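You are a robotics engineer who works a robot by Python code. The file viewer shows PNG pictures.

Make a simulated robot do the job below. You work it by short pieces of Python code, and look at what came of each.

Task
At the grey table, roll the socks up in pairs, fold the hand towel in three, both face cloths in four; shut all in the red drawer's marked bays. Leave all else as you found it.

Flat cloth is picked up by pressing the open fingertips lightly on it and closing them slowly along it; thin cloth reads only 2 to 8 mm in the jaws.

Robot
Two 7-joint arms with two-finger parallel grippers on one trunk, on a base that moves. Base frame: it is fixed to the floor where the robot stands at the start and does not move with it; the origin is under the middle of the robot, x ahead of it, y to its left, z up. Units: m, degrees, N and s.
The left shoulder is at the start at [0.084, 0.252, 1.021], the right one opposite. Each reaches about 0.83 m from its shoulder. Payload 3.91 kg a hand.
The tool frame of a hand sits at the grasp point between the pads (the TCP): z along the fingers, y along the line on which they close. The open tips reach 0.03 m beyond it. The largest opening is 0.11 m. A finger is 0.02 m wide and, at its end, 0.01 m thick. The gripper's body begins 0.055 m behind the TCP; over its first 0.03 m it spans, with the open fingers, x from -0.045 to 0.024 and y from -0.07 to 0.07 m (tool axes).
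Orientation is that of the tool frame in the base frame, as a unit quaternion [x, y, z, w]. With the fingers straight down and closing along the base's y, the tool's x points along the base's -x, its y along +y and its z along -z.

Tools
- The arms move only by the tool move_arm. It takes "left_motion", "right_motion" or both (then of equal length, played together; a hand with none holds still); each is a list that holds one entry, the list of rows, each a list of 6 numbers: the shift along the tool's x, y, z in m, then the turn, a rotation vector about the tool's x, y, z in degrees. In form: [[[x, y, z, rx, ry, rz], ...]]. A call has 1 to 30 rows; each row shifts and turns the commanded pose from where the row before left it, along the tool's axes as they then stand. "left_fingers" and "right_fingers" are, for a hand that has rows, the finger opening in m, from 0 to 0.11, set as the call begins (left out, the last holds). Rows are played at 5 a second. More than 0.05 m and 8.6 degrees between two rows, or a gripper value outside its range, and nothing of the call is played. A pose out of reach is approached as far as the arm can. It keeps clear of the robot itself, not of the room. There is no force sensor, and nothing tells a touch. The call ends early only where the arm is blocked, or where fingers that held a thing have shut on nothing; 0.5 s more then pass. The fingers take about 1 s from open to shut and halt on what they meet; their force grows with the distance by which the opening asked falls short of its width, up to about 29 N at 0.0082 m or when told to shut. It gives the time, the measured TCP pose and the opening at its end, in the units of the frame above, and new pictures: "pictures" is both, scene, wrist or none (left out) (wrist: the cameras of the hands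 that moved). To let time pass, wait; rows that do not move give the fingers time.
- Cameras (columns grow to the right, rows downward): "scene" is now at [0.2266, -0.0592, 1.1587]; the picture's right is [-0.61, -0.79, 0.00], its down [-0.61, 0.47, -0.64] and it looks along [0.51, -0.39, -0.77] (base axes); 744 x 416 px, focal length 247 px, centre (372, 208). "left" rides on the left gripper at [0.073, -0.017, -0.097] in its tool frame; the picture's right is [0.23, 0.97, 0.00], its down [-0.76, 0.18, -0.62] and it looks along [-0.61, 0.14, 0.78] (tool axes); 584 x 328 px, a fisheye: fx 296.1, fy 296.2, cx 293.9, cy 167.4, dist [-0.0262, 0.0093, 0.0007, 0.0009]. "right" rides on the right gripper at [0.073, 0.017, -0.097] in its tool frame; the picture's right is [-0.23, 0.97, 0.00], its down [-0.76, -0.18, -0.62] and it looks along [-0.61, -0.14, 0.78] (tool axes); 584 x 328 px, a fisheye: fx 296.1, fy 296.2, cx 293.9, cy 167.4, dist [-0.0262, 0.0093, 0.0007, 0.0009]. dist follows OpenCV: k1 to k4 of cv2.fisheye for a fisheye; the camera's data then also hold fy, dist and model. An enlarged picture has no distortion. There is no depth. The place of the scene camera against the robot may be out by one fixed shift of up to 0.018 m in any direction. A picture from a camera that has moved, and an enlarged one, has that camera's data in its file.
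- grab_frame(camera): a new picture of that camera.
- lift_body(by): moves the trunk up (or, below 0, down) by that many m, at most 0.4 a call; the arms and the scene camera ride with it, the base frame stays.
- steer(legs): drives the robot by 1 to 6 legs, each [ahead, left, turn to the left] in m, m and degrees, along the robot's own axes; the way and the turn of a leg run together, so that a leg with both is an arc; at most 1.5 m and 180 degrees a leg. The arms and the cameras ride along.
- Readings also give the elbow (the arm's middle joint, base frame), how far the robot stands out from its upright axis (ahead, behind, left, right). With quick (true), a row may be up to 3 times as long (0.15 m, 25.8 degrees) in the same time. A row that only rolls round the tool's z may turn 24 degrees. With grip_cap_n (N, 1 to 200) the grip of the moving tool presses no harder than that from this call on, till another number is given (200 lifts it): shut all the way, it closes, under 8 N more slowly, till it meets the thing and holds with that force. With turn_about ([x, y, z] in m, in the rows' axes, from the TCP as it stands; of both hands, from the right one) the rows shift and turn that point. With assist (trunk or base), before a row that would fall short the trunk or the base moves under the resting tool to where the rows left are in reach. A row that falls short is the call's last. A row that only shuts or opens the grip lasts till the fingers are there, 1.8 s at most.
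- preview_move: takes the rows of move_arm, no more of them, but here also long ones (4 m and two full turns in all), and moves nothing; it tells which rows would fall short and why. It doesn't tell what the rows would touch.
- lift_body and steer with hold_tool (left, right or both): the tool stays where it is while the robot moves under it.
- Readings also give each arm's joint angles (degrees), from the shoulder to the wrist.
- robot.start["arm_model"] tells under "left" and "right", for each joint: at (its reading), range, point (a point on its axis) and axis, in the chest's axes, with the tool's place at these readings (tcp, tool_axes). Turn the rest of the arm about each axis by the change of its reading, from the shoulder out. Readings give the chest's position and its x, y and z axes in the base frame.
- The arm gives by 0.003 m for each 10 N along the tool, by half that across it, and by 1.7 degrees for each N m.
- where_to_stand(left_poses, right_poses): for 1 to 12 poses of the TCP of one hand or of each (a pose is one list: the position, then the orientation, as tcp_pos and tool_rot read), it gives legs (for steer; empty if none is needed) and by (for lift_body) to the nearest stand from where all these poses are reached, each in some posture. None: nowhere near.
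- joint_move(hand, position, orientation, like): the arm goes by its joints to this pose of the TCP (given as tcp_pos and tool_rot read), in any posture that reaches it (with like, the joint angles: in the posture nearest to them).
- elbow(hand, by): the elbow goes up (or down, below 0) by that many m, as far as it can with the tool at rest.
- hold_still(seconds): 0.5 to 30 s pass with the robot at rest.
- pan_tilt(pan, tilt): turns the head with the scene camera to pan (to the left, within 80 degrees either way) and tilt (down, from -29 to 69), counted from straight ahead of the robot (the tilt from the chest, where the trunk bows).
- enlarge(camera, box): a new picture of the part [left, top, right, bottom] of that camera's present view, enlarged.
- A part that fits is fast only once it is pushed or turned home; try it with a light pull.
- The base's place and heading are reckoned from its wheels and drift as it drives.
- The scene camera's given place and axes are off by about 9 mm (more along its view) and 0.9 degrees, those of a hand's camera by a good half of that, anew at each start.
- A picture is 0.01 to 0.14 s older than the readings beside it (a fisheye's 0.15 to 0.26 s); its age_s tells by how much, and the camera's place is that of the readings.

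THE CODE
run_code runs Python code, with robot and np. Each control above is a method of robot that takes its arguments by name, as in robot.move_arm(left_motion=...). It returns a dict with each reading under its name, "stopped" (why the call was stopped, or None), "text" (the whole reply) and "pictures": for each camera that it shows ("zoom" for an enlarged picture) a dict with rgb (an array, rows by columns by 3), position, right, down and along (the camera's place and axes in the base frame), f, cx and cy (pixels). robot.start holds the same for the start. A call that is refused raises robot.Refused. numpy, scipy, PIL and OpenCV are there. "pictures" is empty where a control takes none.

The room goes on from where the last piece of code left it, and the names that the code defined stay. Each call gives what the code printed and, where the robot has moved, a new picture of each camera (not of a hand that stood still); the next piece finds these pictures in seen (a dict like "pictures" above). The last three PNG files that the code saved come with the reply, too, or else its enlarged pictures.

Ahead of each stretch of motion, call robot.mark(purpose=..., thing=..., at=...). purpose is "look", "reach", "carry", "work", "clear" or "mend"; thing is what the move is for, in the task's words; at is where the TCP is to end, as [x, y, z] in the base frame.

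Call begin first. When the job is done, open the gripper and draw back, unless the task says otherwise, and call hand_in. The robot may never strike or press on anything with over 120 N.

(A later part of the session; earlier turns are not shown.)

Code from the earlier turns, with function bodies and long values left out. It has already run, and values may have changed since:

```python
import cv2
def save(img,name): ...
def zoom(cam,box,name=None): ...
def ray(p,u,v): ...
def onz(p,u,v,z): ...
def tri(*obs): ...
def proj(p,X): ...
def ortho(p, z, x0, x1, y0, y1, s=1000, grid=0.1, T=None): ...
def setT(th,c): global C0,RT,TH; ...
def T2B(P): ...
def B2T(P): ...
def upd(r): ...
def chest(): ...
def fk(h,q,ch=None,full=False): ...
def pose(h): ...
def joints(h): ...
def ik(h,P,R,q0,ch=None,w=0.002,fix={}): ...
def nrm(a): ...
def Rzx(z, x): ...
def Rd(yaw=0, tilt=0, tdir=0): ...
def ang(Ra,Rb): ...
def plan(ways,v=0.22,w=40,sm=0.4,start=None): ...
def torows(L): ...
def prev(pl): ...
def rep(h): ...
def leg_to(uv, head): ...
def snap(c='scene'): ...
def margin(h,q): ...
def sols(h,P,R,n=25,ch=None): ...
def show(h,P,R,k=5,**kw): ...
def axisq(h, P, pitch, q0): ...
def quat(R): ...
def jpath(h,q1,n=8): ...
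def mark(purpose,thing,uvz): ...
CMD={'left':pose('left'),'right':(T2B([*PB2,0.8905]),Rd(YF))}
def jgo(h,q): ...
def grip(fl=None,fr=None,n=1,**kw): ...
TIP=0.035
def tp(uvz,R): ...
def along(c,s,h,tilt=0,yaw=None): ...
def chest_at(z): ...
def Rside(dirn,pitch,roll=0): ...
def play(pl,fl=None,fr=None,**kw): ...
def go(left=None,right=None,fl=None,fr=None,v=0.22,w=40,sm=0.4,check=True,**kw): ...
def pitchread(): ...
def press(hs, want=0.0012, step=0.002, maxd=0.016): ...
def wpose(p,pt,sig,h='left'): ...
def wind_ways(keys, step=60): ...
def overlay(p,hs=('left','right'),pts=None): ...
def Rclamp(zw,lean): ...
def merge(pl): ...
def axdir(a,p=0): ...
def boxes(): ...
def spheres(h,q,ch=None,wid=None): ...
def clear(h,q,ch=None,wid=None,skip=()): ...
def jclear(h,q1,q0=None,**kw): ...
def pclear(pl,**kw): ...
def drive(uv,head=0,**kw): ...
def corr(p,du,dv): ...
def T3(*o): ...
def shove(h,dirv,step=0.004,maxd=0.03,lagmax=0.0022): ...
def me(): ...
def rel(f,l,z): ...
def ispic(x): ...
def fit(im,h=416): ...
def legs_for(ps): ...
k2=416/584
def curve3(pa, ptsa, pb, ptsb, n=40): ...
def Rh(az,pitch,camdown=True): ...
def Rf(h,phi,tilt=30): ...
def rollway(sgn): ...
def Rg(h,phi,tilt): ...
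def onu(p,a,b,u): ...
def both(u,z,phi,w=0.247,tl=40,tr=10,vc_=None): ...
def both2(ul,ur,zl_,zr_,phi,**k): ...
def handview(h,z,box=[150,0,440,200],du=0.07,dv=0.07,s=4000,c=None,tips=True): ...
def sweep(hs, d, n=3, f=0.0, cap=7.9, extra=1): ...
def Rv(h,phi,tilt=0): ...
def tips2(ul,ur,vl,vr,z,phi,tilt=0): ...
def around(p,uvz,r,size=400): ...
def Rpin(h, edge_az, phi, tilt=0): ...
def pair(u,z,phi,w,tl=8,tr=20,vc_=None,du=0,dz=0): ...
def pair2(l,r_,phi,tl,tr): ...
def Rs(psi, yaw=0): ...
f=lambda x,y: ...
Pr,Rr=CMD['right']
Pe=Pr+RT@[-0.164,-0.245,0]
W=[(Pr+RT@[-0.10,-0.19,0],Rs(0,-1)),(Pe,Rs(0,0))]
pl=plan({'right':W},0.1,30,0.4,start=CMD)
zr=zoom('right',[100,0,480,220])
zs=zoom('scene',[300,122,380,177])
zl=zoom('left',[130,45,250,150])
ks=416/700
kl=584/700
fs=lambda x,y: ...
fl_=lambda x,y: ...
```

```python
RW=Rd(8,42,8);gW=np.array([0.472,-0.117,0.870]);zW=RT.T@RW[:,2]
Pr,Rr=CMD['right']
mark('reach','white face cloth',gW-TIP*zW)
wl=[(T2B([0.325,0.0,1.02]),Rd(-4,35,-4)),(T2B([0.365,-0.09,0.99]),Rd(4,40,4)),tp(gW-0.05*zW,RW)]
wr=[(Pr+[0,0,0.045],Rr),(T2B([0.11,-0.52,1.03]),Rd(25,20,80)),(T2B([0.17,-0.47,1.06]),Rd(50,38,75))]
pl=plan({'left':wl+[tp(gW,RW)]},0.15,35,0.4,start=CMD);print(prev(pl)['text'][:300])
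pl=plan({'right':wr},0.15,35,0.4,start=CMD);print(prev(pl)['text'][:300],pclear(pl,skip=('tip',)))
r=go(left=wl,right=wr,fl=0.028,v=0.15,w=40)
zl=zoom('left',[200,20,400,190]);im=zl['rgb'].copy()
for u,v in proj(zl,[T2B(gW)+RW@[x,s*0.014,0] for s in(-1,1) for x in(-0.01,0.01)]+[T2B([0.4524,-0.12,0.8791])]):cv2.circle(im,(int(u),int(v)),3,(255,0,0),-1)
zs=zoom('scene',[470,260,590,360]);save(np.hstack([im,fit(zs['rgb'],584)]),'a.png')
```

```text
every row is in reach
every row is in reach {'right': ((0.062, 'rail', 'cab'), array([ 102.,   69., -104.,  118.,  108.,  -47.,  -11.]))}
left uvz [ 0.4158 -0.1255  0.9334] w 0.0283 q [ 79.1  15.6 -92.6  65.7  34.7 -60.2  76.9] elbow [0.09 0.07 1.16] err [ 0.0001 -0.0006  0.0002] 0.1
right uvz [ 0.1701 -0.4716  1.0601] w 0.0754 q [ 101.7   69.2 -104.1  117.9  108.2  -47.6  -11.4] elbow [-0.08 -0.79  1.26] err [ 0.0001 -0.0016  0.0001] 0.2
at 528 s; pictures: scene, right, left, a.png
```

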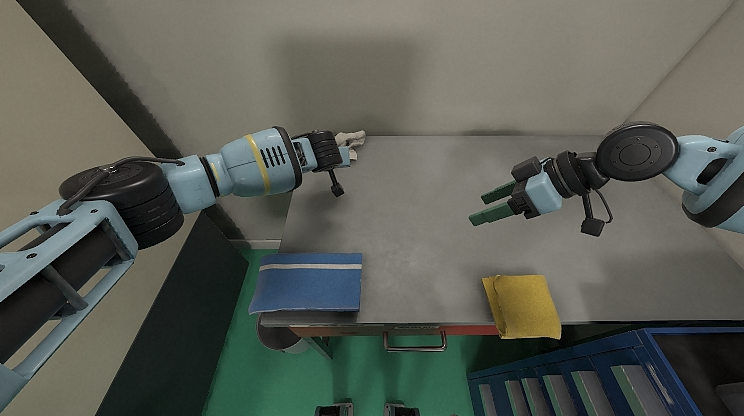

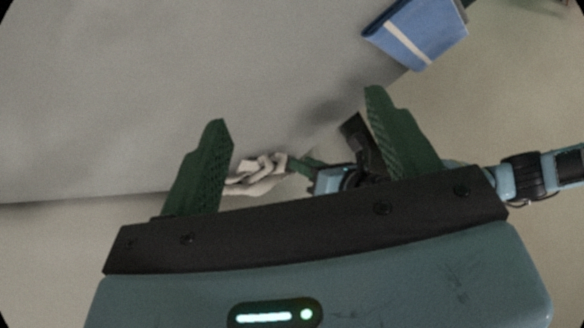

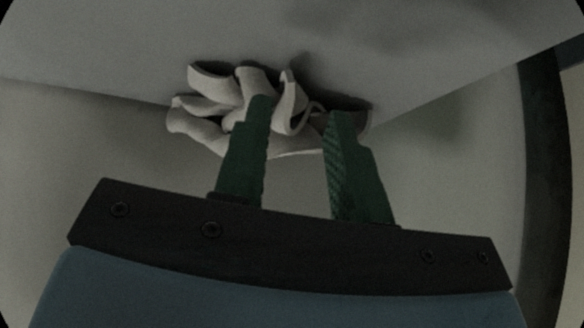

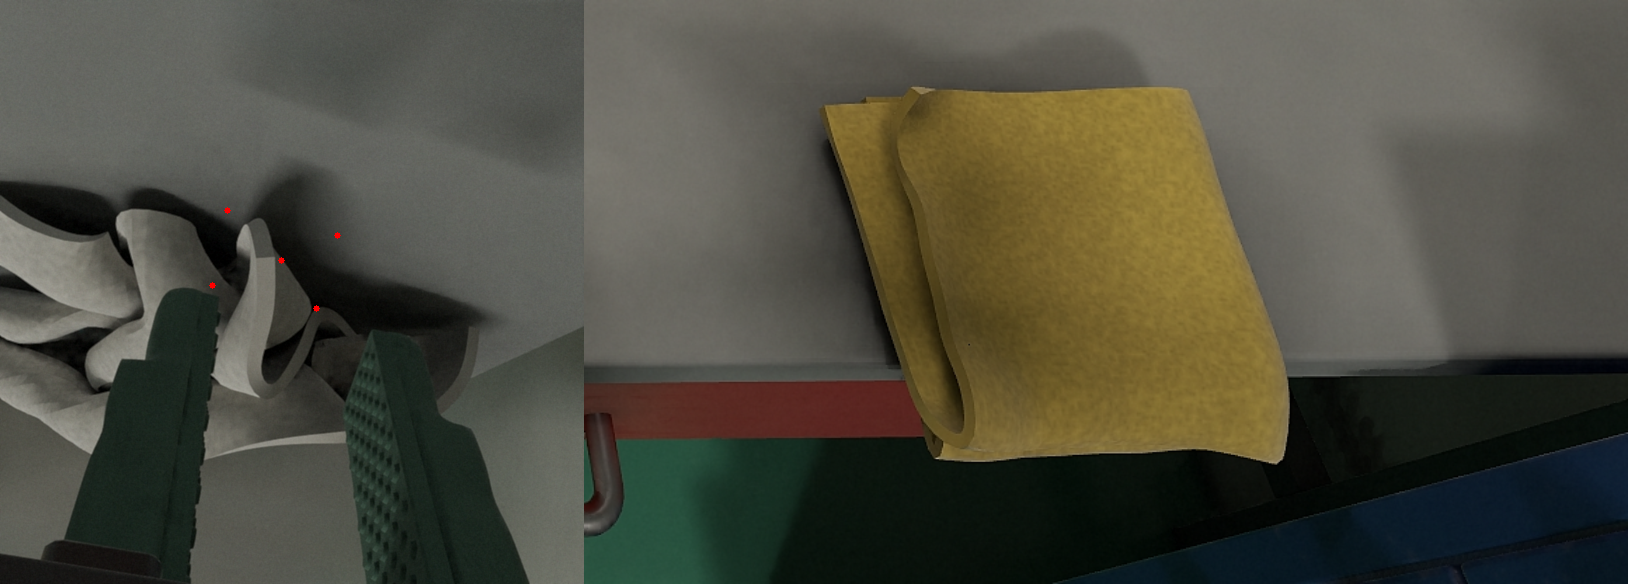

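```python
gW2=gW+RT.T@RW@[0,-0.003,0.002]
r=go(left=[tp(gW2,RW)],v=0.06,sm=0.3)
grip(fl=0,grip_cap_n=200)
mark('work','white face cloth',[0.24,-0.2,1.28])
RH=Rd(10,35,10)
r=go(left=[tp(gW2+[-0.03,-0.005,0.10],RW),tp([0.36,-0.16,1.13],Rd(9,38,9)),tp([0.265,-0.21,1.255],RH)],v=0.16,sm=0.6)
zs=zoom('scene',[280,20,460,220]);save(fit(zs['rgb'],800)[:,300:1150],'a.png')
```

```text
left uvz [ 0.4511 -0.1236  0.8945] w 0.0283 q [ 75.9   7.  -91.6  44.8  36.5 -49.4  69.5] elbow [0.08 0.02 1.14] err [ 0.0006 -0.0006 -0.    ] 0.2
left uvz [ 0.4509 -0.1228  0.8943] w 0.0031 q [ 75.9   7.2 -91.6  45.   36.4 -49.4  69.5] elbow [0.08 0.02 1.14] t 530.2
left uvz [ 0.2454 -0.2142  1.2843] w 0.0031 q [ 118.5   13.8  -83.    95.5   76.  -100.7   88.4] elbow [0.08 0.06 1.38] err [ 0.0001 -0.0007  0.0006] 0.2
at 535 s; pictures: scene, left, a.png
```

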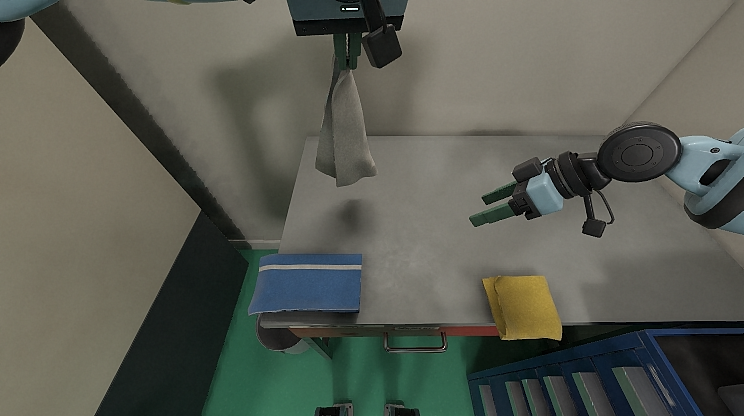

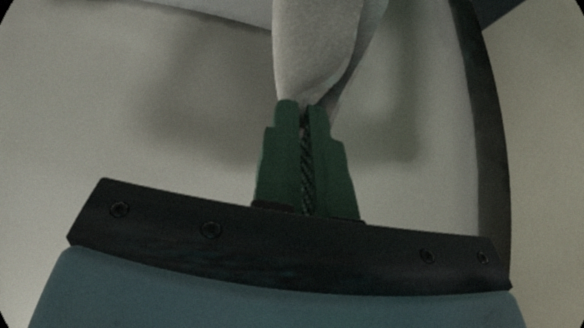

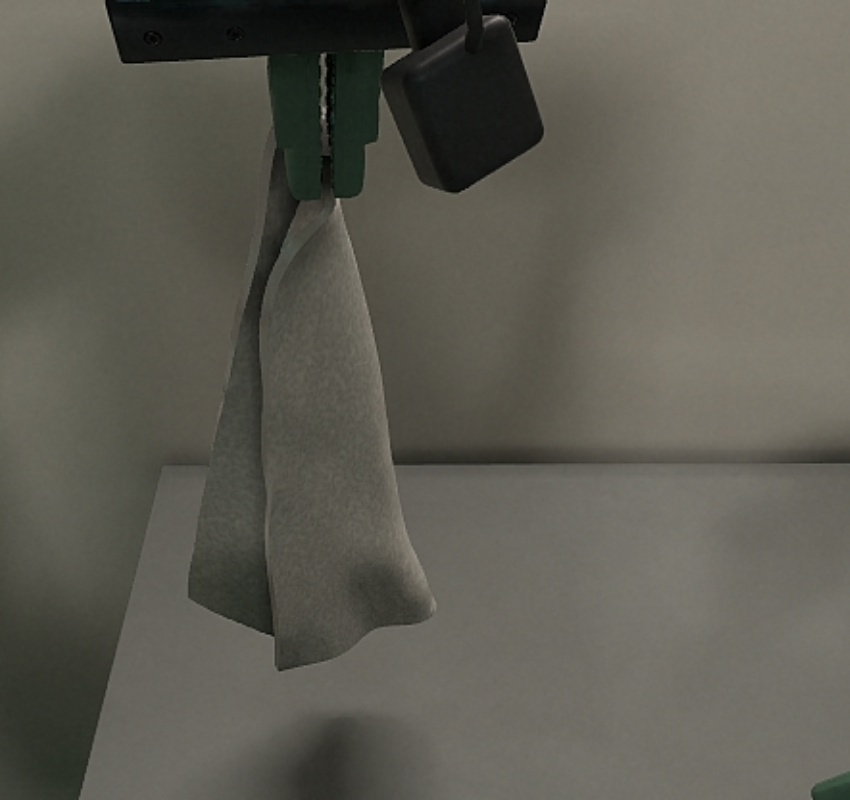

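```python
zs=zoom('scene',[290,50,420,210]);pr_=snap('right');c=proj(pr_,T2B([0.265,-0.21,1.05])[None])[0];print(c)
zr=zoom('right',[200,150,420,328]);zl=zoom('left',[220,0,420,60])
save(np.hstack([fit(zs['rgb'],800)[:,400:1050],fit(zl['rgb'],800)]),'a.png');save(np.hstack([fit(pr_['rgb'],584),zr['rgb']]),'b.png')
```

```text
[381.1516 190.6513]
at 539 s; pictures: a.png, b.png
```

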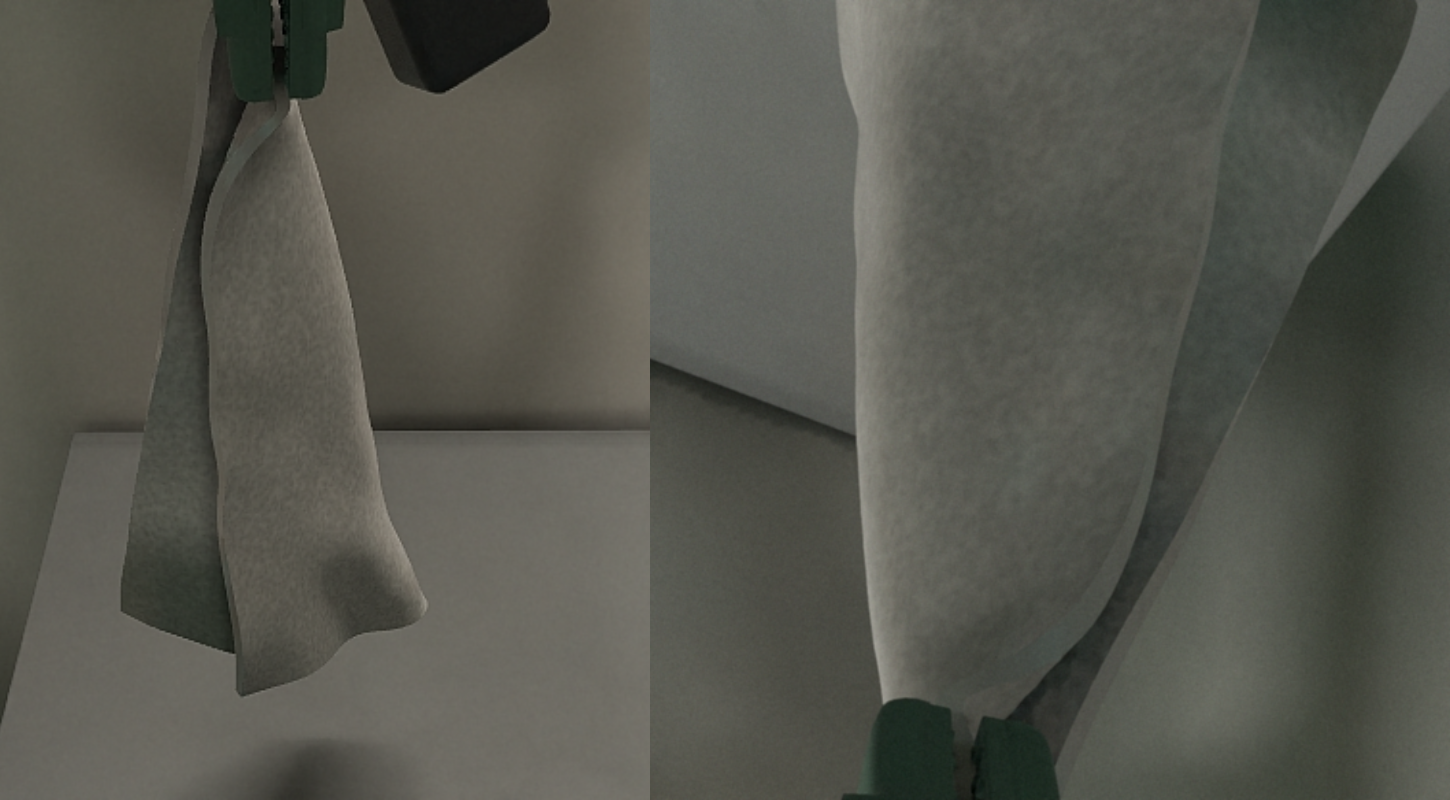

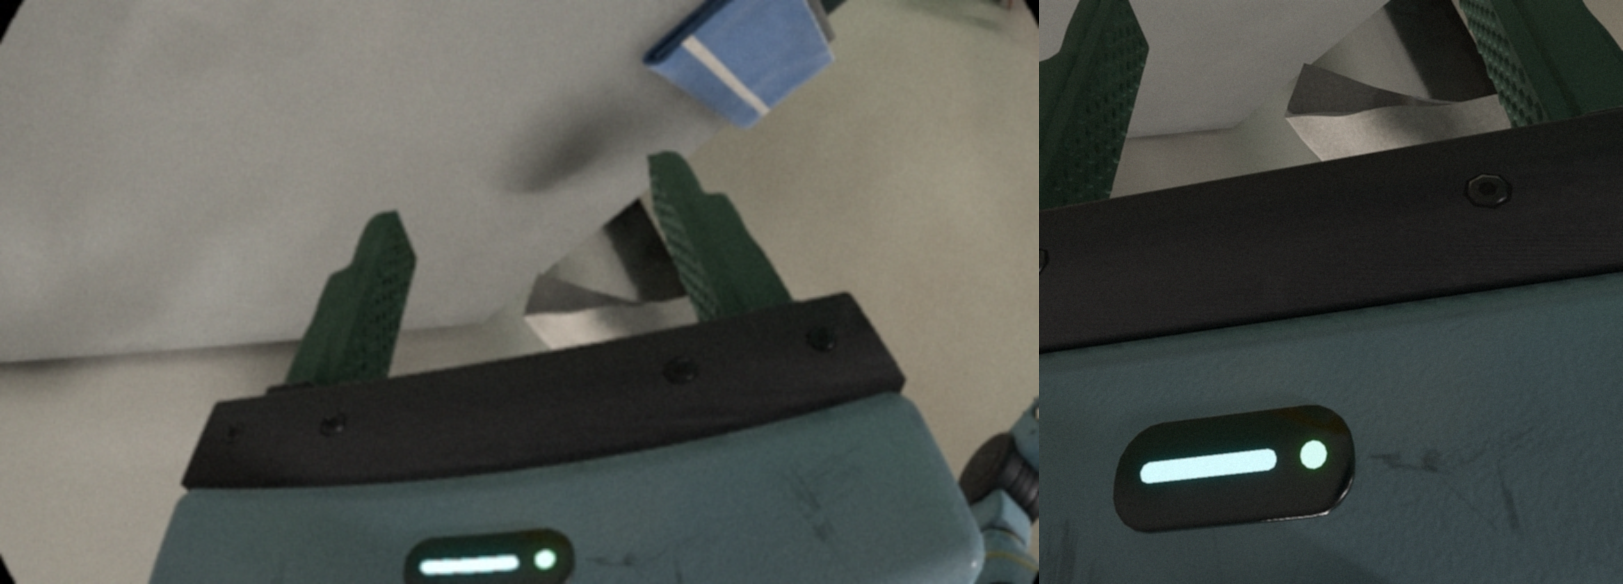

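```python
W=[tp([0.25,-0.215,1.25],Rd(-50,28,-5)),tp([0.235,-0.215,1.245],Rd(-110,25,-10)),tp([0.225,-0.215,1.24],Rd(-168,25,-10))]
pl=plan({'left':W},0.15,41,0.6,start=CMD);print(len(pl['left']),prev(pl)['text'][:300],pclear(pl,skip=('tip',)))
mark('work','white face cloth',[0.21,-0.215,1.27])
r=go(left=W,v=0.15,w=41,sm=0.6)
```

```text
26 every row is in reach {'left': ((0.322, 'elbow', 'wallL'), array([118.,  20., -82., 101.,  88., -93., -86.]))}
left uvz [ 0.2111 -0.2133  1.2715] w 0.0029 q [118.4  19.6 -82.1 100.5  88.3 -93.2 -86. ] elbow [0.08 0.1  1.38] err [ 0.0007 -0.0009 -0.0002] 0.3
at 545 s; pictures: scene, left
```

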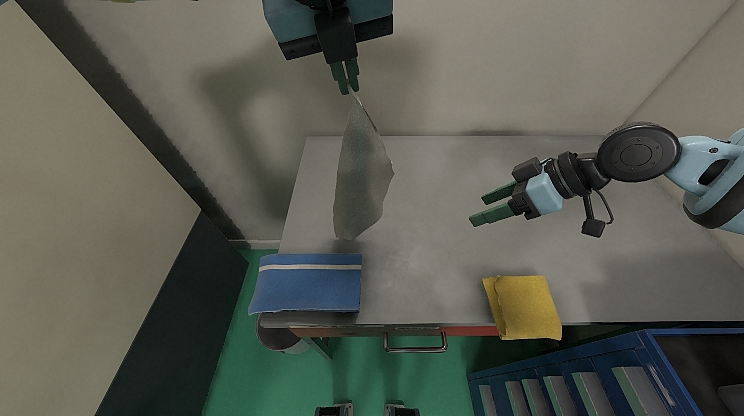

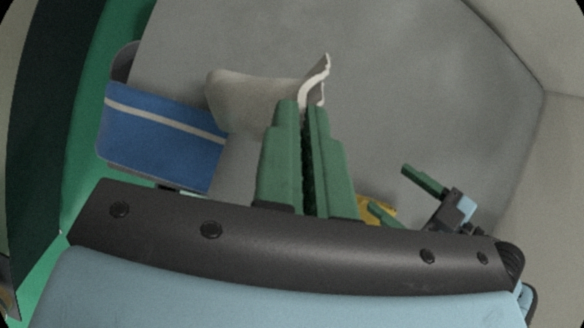

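```python
zs=zoom('scene',[290,50,430,230]);zr=zoom('right',[250,120,450,260])
save(np.hstack([fit(zs['rgb'],800)[:,400:1050],fit(zr['rgb'],800)]),'a.png')
```

```text
at 547 s; pictures: a.png
```

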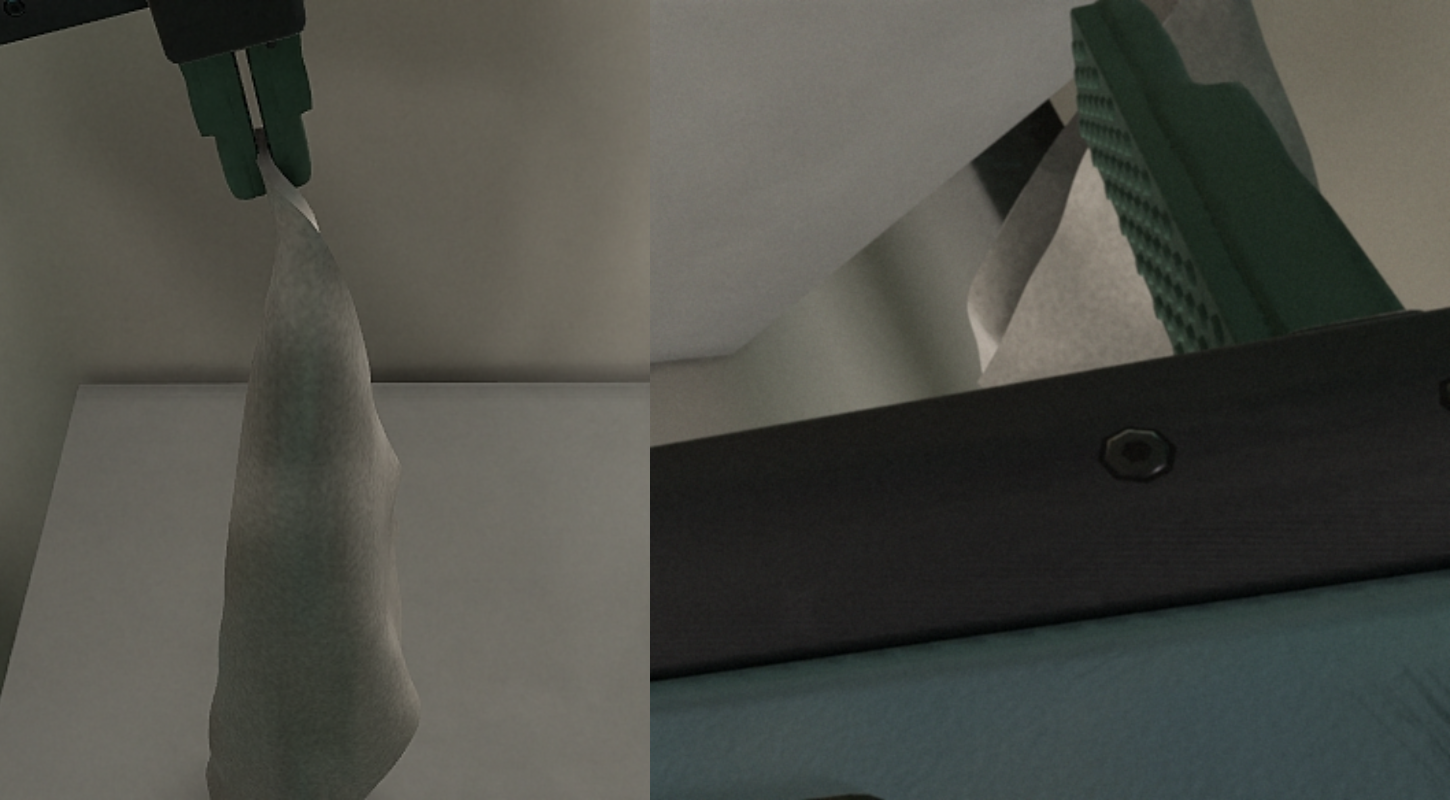

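```python
upd(robot.hold_still(seconds=3))
zs=zoom('scene',[290,70,430,260]);zl=zoom('left',[170,0,400,190]);zr=zoom('right',[300,100,460,230])
save(np.hstack([fit(zs['rgb'],700)[:,350:900],fit(zl['rgb'],700),fit(zr['rgb'],700)]),'a.png')
```

```text
at 555 s; pictures: scene, a.png
```

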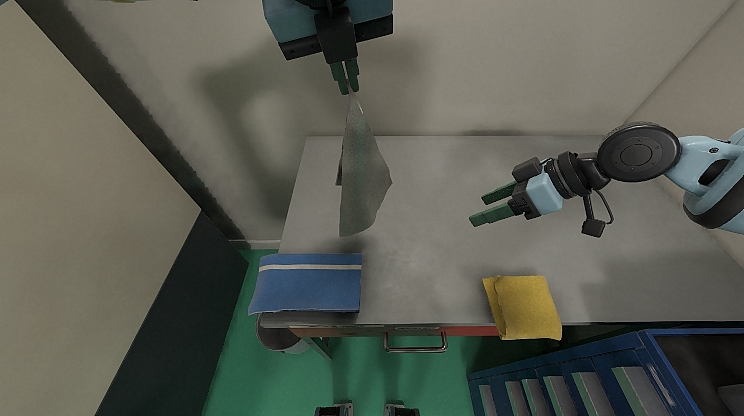

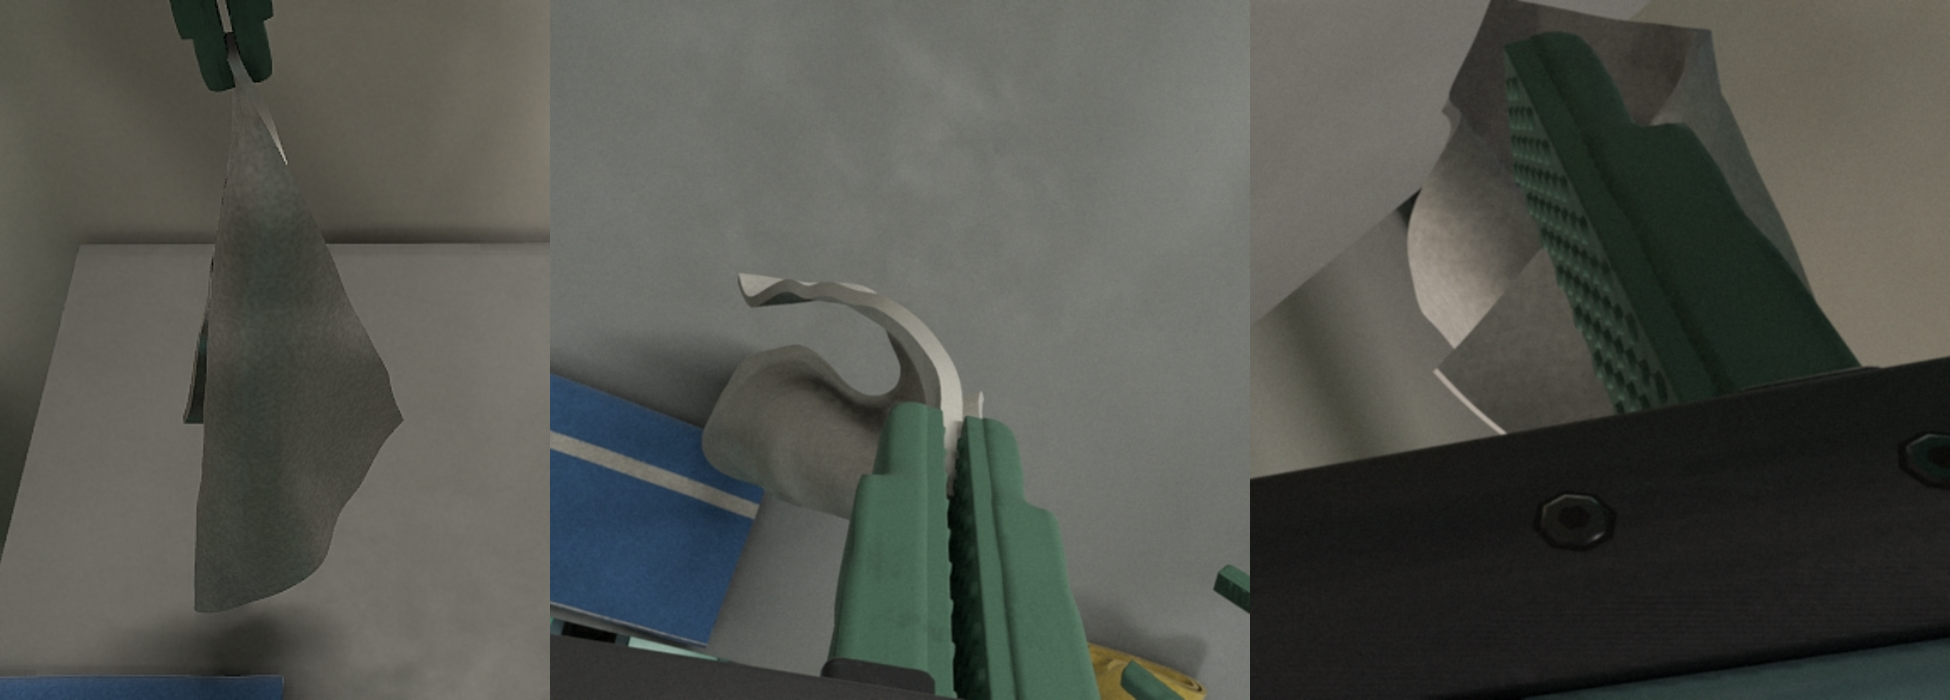

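```python
mark('reach','white face cloth',[0.25,-0.30,0.97])
wl=[tp([0.235,-0.235,1.205],Rd(-172,25,-10)),tp([0.24,-0.24,1.182],Rd(-176,25,-10))]
wr=[(T2B([0.21,-0.46,1.04]),Rh(78,38)),tp([0.245,-0.40,1.0],Rh(95,27))]
r=go(left=wl,right=wr,fr=0.06,v=0.08,w=30,sm=0.5)
```

```text
left uvz [ 0.225  -0.2387  1.214 ] w 0.0027 q [113.3  16.1 -86.   99.5  82.2 -88.8 -91.8] elbow [0.09 0.08 1.35] err [-0.0004 -0.0013  0.0003] 0.2
right uvz [ 0.2485 -0.4324  1.0161] w 0.0604 q [ 77.4  50.7 -85.9  81.  145.4 -61.1 -90.9] elbow [-0.01 -0.73  1.18] err [ 0.0008 -0.0014  0.0002] 0.1
at 557 s; pictures: scene, right, left
```

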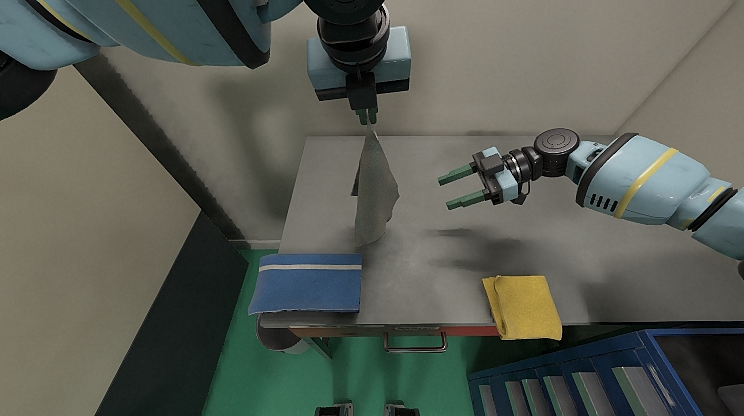

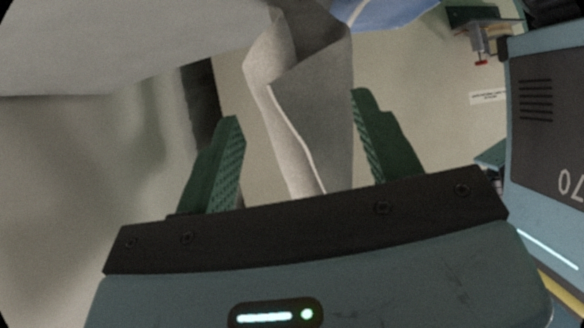

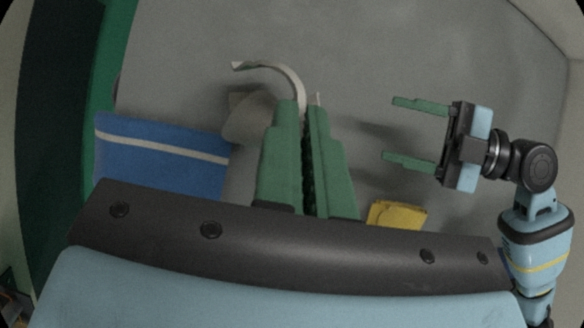

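```python
zs=zoom('scene',[310,100,450,260]);zl=zoom('left',[170,0,400,190]);zr=zoom('right',[180,0,410,230])
save(np.hstack([fit(zs['rgb'],584)[:,200:850],zl['rgb'],zr['rgb']]),'a.png')
```

```text
at 558 s; pictures: a.png
```

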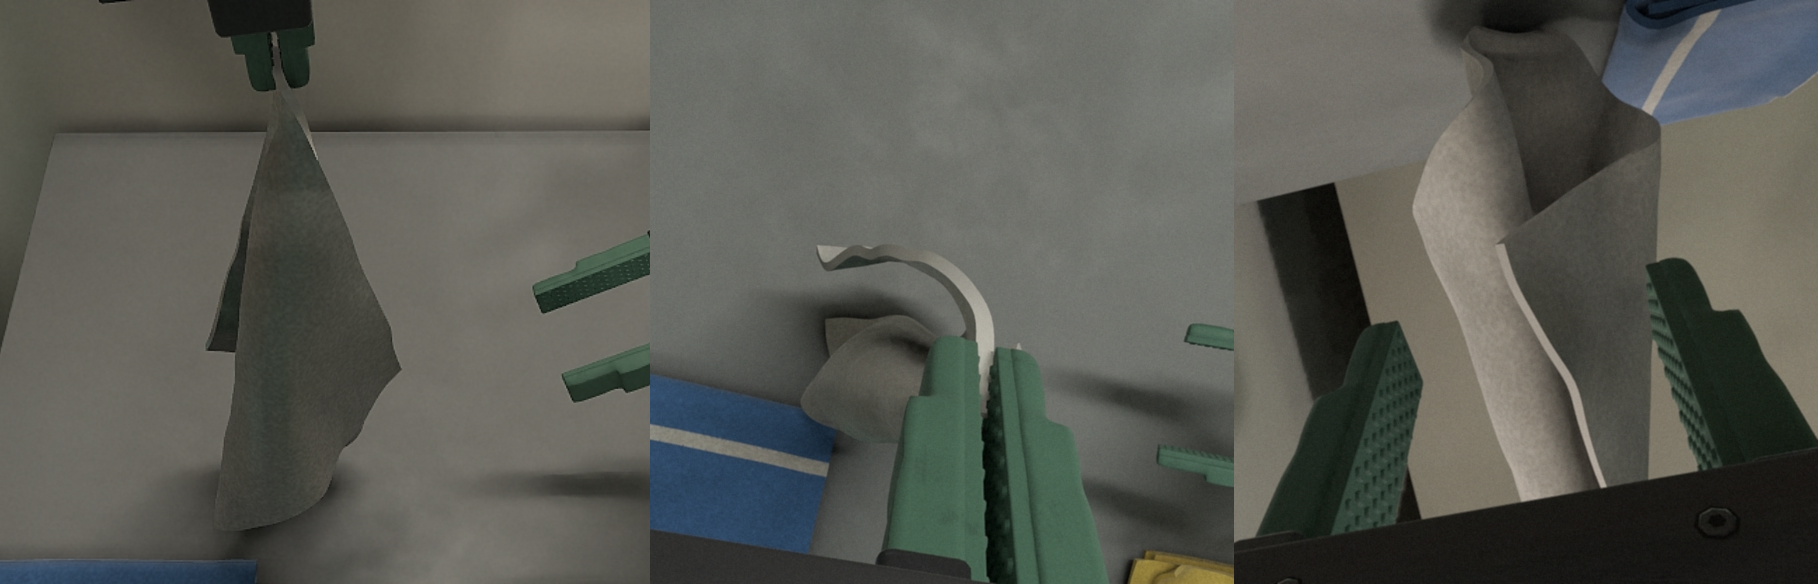

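```python
fs=lambda x,y:((x+200)*k2,y*k2);fr_=lambda x,y:(x-1234,y)
x=T3((zs,*fs(401,369)),(zr,*fr_(1501,243)));print(x,T3((zs,*fs(401,369)),(zr,*fr_(1501,243)),(zl,1018-650,343)))
le=curve3(zr,[fr_(1530,220),fr_(1570,192),fr_(1620,163)],zs,[fs(*q) for q in[(401,369),(375,402),(358,437),(340,452),(325,492),(290,517),(220,530)]])
se=curve3(zr,[fr_(1515,285),fr_(1545,335),fr_(1575,390),fr_(1600,480)],zs,[fs(*q) for q in[(401,369),(390,328),(360,270),(315,155),(285,95)]])
print(B2T(pose('left')[0]+TIP*pose('left')[1][:,2]))
```

```text
(array([ 0.2469, -0.309 ,  0.9648]), 0.0031) (array([ 0.2494, -0.3111,  0.9644]), 0.0051)
(296, 220) [421. 272.] [ 0.237 -0.303  0.96 ] 0.0001
(336, 192) [406. 294.] [ 0.218 -0.288  0.951] 0.0
(386, 163) [384. 323.] [ 0.194 -0.269  0.941] 0.0002
(281, 285) [423. 245.] [ 0.248 -0.303  0.983] 0.0002
(311, 335) [421. 236.] [ 0.24  -0.299  1.004] 0.0001
(341, 390) [415. 223.] [ 0.232 -0.291  1.03 ] 0.0002
(366, 480) [395. 183.] [ 0.228 -0.273  1.076] 0.0001
[ 0.2396 -0.2412  1.1823]
at 558 s; pictures: none, as the robot has not moved
```

```python
RB=Rh(118,24)
W=[tp([0.258,-0.335,0.985],Rh(112,25)),tp([0.229,-0.289,0.965],RB)]
pl=plan({'right':W},0.1,30,0.3,start=CMD);print(prev(pl)['text'][:300],pclear(pl,skip=('tip',)))
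r=go(right=W,fr=0.045,v=0.09,w=30,sm=0.3)
zs=zoom('scene',[310,100,450,260]);zr=zoom('right',[180,0,410,230])
save(np.hstack([fit(zs['rgb'],584)[:,200:850],zr['rgb']]),'a.png')
```

```text
every row is in reach {'right': ((0.068, 'cam', 'top'), array([  76.,   26.,  -87.,   59.,  145.,  -79., -102.]))}
right uvz [ 0.2441 -0.3185  0.9788] w 0.0454 q [  74.2   25.7  -83.5   57.9  141.6  -79.9 -101.4] elbow [ 0.06 -0.61  1.14] err [ 0.0001 -0.0012 -0.0004] 0.3
at 561 s; pictures: scene, right, a.png
```

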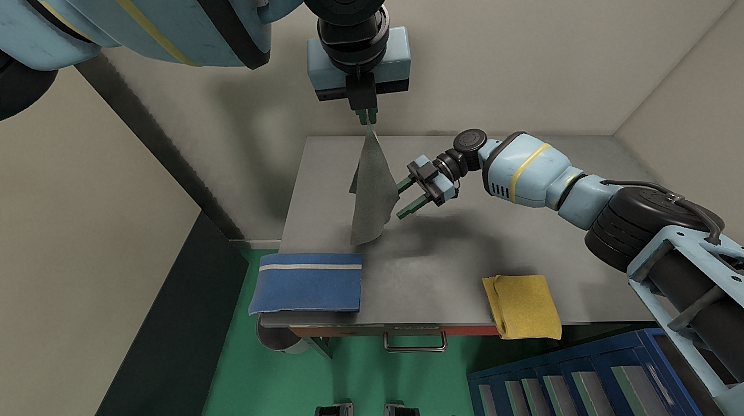

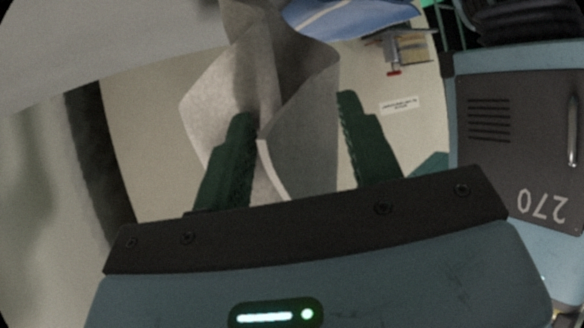

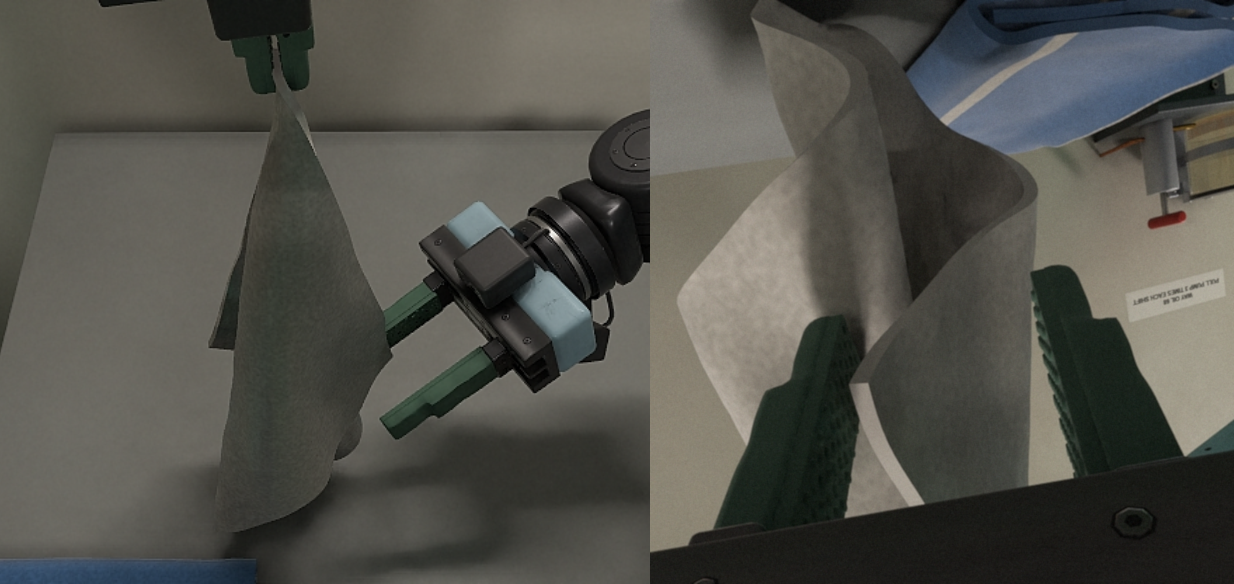

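```python
P,R=pose('right');x=T3((zs,*fs(392,356)),(zr,210,383));ct=R.T@(T2B(x[0])-P);print(x,ct.round(3))
Pr,Rr=CMD['right'];d=np.array([np.clip(ct[0]-0.005,-0.008,0.008),np.clip(ct[1]+0.006,-0.012,0.012),np.clip(ct[2]-0.007,0,0.018)]);print(d)
go(right=[(Pr+Rr@d,Rr)],v=0.05,sm=0.2)
grip(fr=0,grip_cap_n=200)
zs=zoom('scene',[310,100,450,260]);zr=zoom('right',[180,0,410,230])
save(np.hstack([fit(zs['rgb'],584)[:,200:850],zr['rgb']]),'a.png')
```

```text
(array([ 0.2533, -0.3036,  0.9673]), 0.0017) [ 0.007 -0.015  0.013]
[ 0.002  -0.009   0.0058]
right uvz [ 0.2502 -0.3106  0.9752] w 0.0454 q [  74.2   23.4  -83.2   54.8  141.3  -80.6 -101.9] elbow [ 0.07 -0.6   1.14] err [ 0.0002 -0.0016  0.0001] 0.3
right uvz [ 0.2502 -0.3103  0.9752] w 0.0035 q [  74.2   23.4  -83.2   54.8  141.3  -80.6 -101.8] elbow [ 0.07 -0.6   1.14] t 563.7
at 564 s; pictures: scene, right, a.png
```

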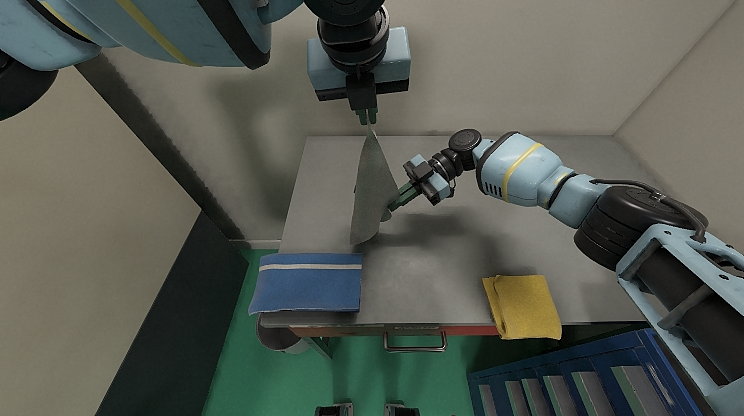

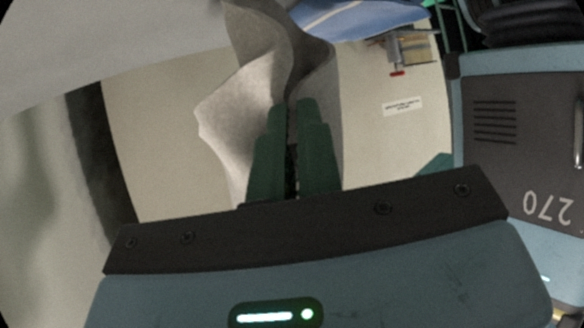

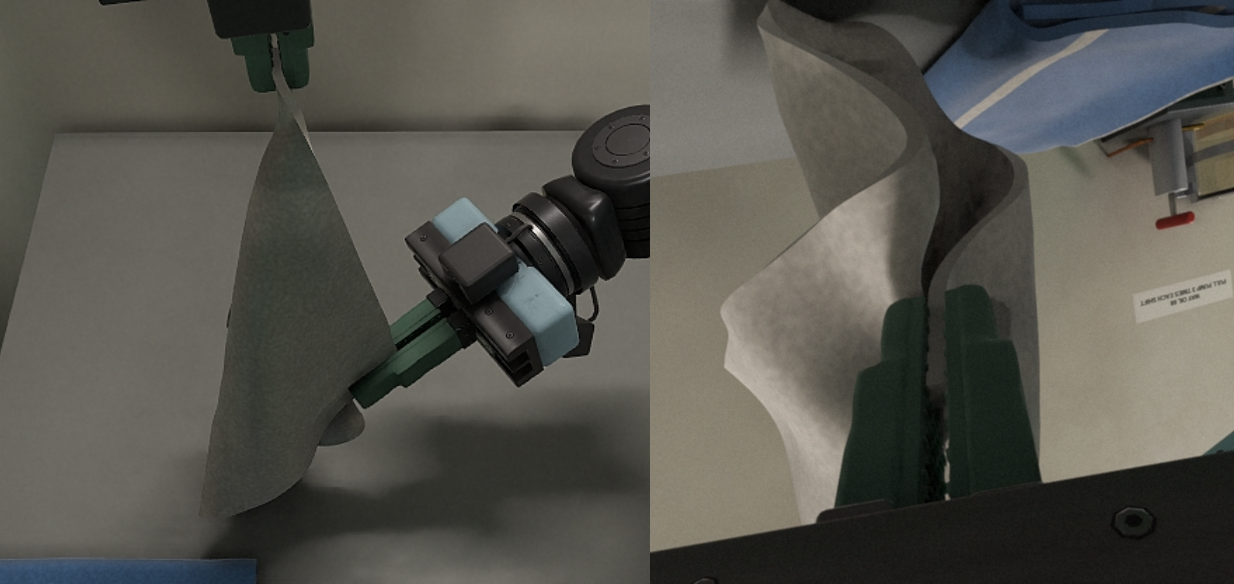

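```python
cL=np.array([0.006,0,0.015]);cR=np.array([0.005,0,0.005]);vc=-0.357
def cor(l,r_,phi,tl=10,tr=12):
    Rl=Rv('left',phi,tl);Rr=Rv('right',phi,tr);return (T2B(l)-Rl@cL,Rl),(T2B(r_)-Rr@cR,Rr)
def cor2(u,z,phi,w=0.243,**k): return cor([u,vc+w/2,z],[u,vc-w/2,z],phi,**k)
A=cor2(0.28,1.155,15)
wl=[(T2B([0.25,-0.235,1.20]),Rd(-132,18,-25)),A[0]];wr=[(T2B([0.26,-0.41,1.045]),Rh(100,50)),A[1]]
pl=plan({'left':wl,'right':wr},0.12,35,0.6,start=CMD);print(prev(pl)['text'][:300])
print([round(np.linalg.norm(a[0]+a[1]@cL-b[0]-b[1]@cR),3) for a,b in zip(pl['left'],pl['right'])])
for nm,X in(('near',cor2(0.04,0.915,9)),('end',cor2(0.255,0.892,-24,tl=28))):
    for h,x in zip(('left','right'),X):
        q,e,a=ik(h,*x,[85,25,-95,90,100,-75,-40],w=0.005);print(nm,h,q.round(),round(e,3))
```

```text
every row is in reach
[np.float64(0.244), np.float64(0.243), np.float64(0.239), np.float64(0.235), np.float64(0.231), np.float64(0.228), np.float64(0.227), np.float64(0.228), np.float64(0.228), np.float64(0.226), np.float64(0.224), np.float64(0.223), np.float64(0.225), np.float64(0.23), np.float64(0.236), np.float64(0.241), np.float64(0.243)]
near left [ 73.  20. -97. 125.  52. -84.  16.] 0.0
near right [ 72.  69. -99. 138.  53. -62. -15.] 0.0
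end left [ 76.   8. -87.  47. 111. -77. -52.] 0.0
end right [ 81.  29. -94.  56. 106. -87. -63.] 0.0
at 565 s; pictures: scene
```

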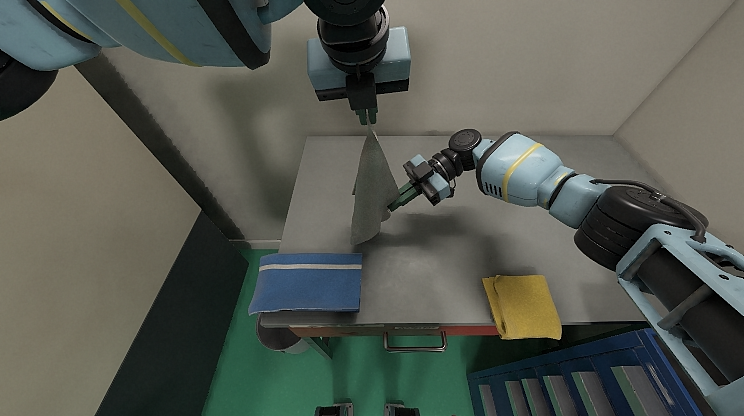

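```python
mark('work','white face cloth',[0.28,vc,1.16])
r=go(left=wl,right=wr,v=0.12,w=35,sm=0.6)
zs=zoom('scene',[320,80,510,240]);save(fit(zs['rgb'],700),'a.png')
```

```text
left uvz [ 0.276  -0.2394  1.1702] w 0.0027 q [104.1  15.1 -83.4  85.1  85.1 -84.3 -20.5] elbow [0.1  0.07 1.3 ] err [ 0.0001 -0.0005 -0.0001] 0.1
right uvz [ 0.2794 -0.477   1.1602] w 0.0031 q [114.   49.3 -99.2  97.8  98.6 -72.8 -43.8] elbow [ 0.   -0.72  1.32] err [ 0.0009 -0.0023 -0.0005] 0.4
at 568 s; pictures: scene, right, left, a.png
```

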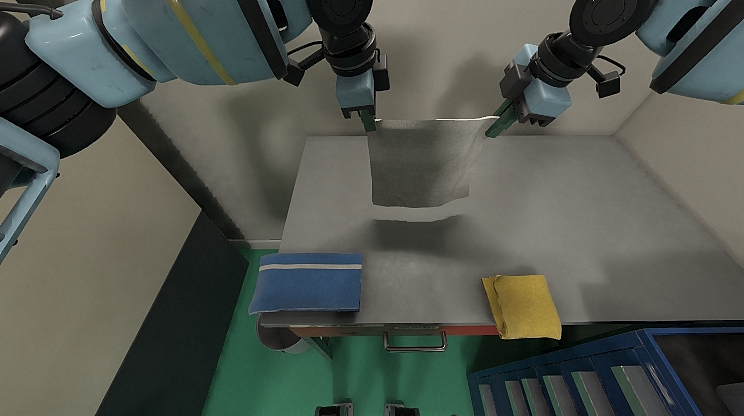

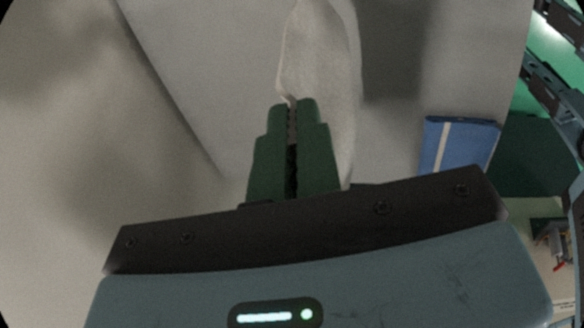

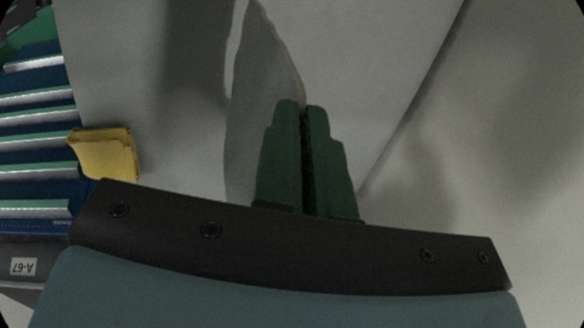

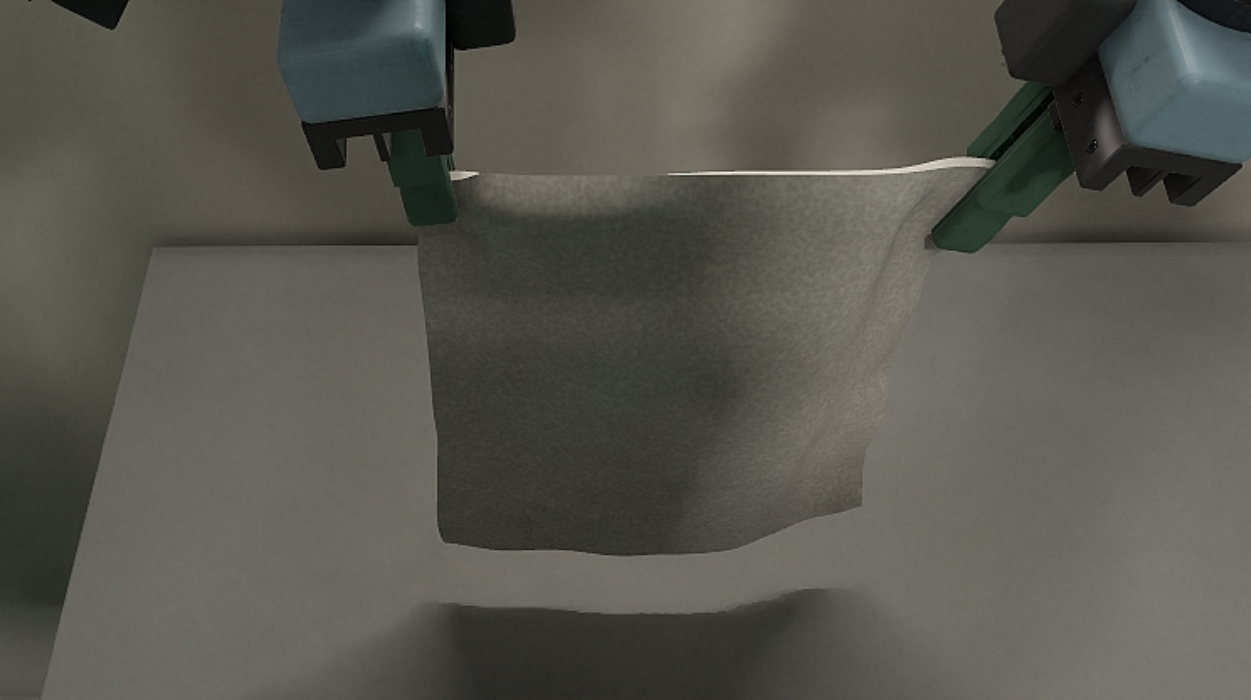

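```python
S=[cor2(0.27,1.11,15,w=0.245),cor2(0.165,0.995,14,w=0.245),cor2(0.04,0.918,9,w=0.245)]
wl=[s[0] for s in S];wr=[s[1] for s in S]
pl=plan({'left':wl,'right':wr},0.12,30,0.5,start=CMD);print(prev(pl)['text'][:300],pclear(pl,skip=('tip',)))
mark('work','white face cloth',[0.04,vc,0.93])
r=go(left=wl,right=wr,v=0.13,w=30,sm=0.5)
zs=zoom('scene',[330,200,510,340]);zl=zoom('left',[150,0,560,230]);zr=zoom('right',[30,0,440,230])
save(np.hstack([ortho(z,0.858,-0.02,0.3,-0.53,-0.18,s=1600,grid=0.05,T=T2B) for z in(zs,zl,zr)]),'a.png')
```

```text
every row is in reach {'left': ((0.125, 'rail', 'top'), array([  80.,   19., -102.,  125.,   54.,  -79.,   20.])), 'right': ((0.076, 'cam', 'cab'), array([  89.,   67., -117.,  139.,   54.,  -57.,  -11.]))}
left uvz [ 0.0377 -0.2388  0.9338] w 0.0027 q [  80.5   18.5 -102.6  124.8   54.7  -78.5   20.3] elbow [0.08 0.09 1.16] err [ 0.0001 -0.001   0.0002] 0.1
right uvz [ 0.0391 -0.4769  0.9232] w 0.0031 q [  90.2   67.4 -118.2  138.7   53.4  -56.4  -10.8] elbow [-0.08 -0.79  1.23] err [ 0.0001 -0.0012 -0.0007] 0.3
at 573 s; pictures: scene, right, left, a.png
```

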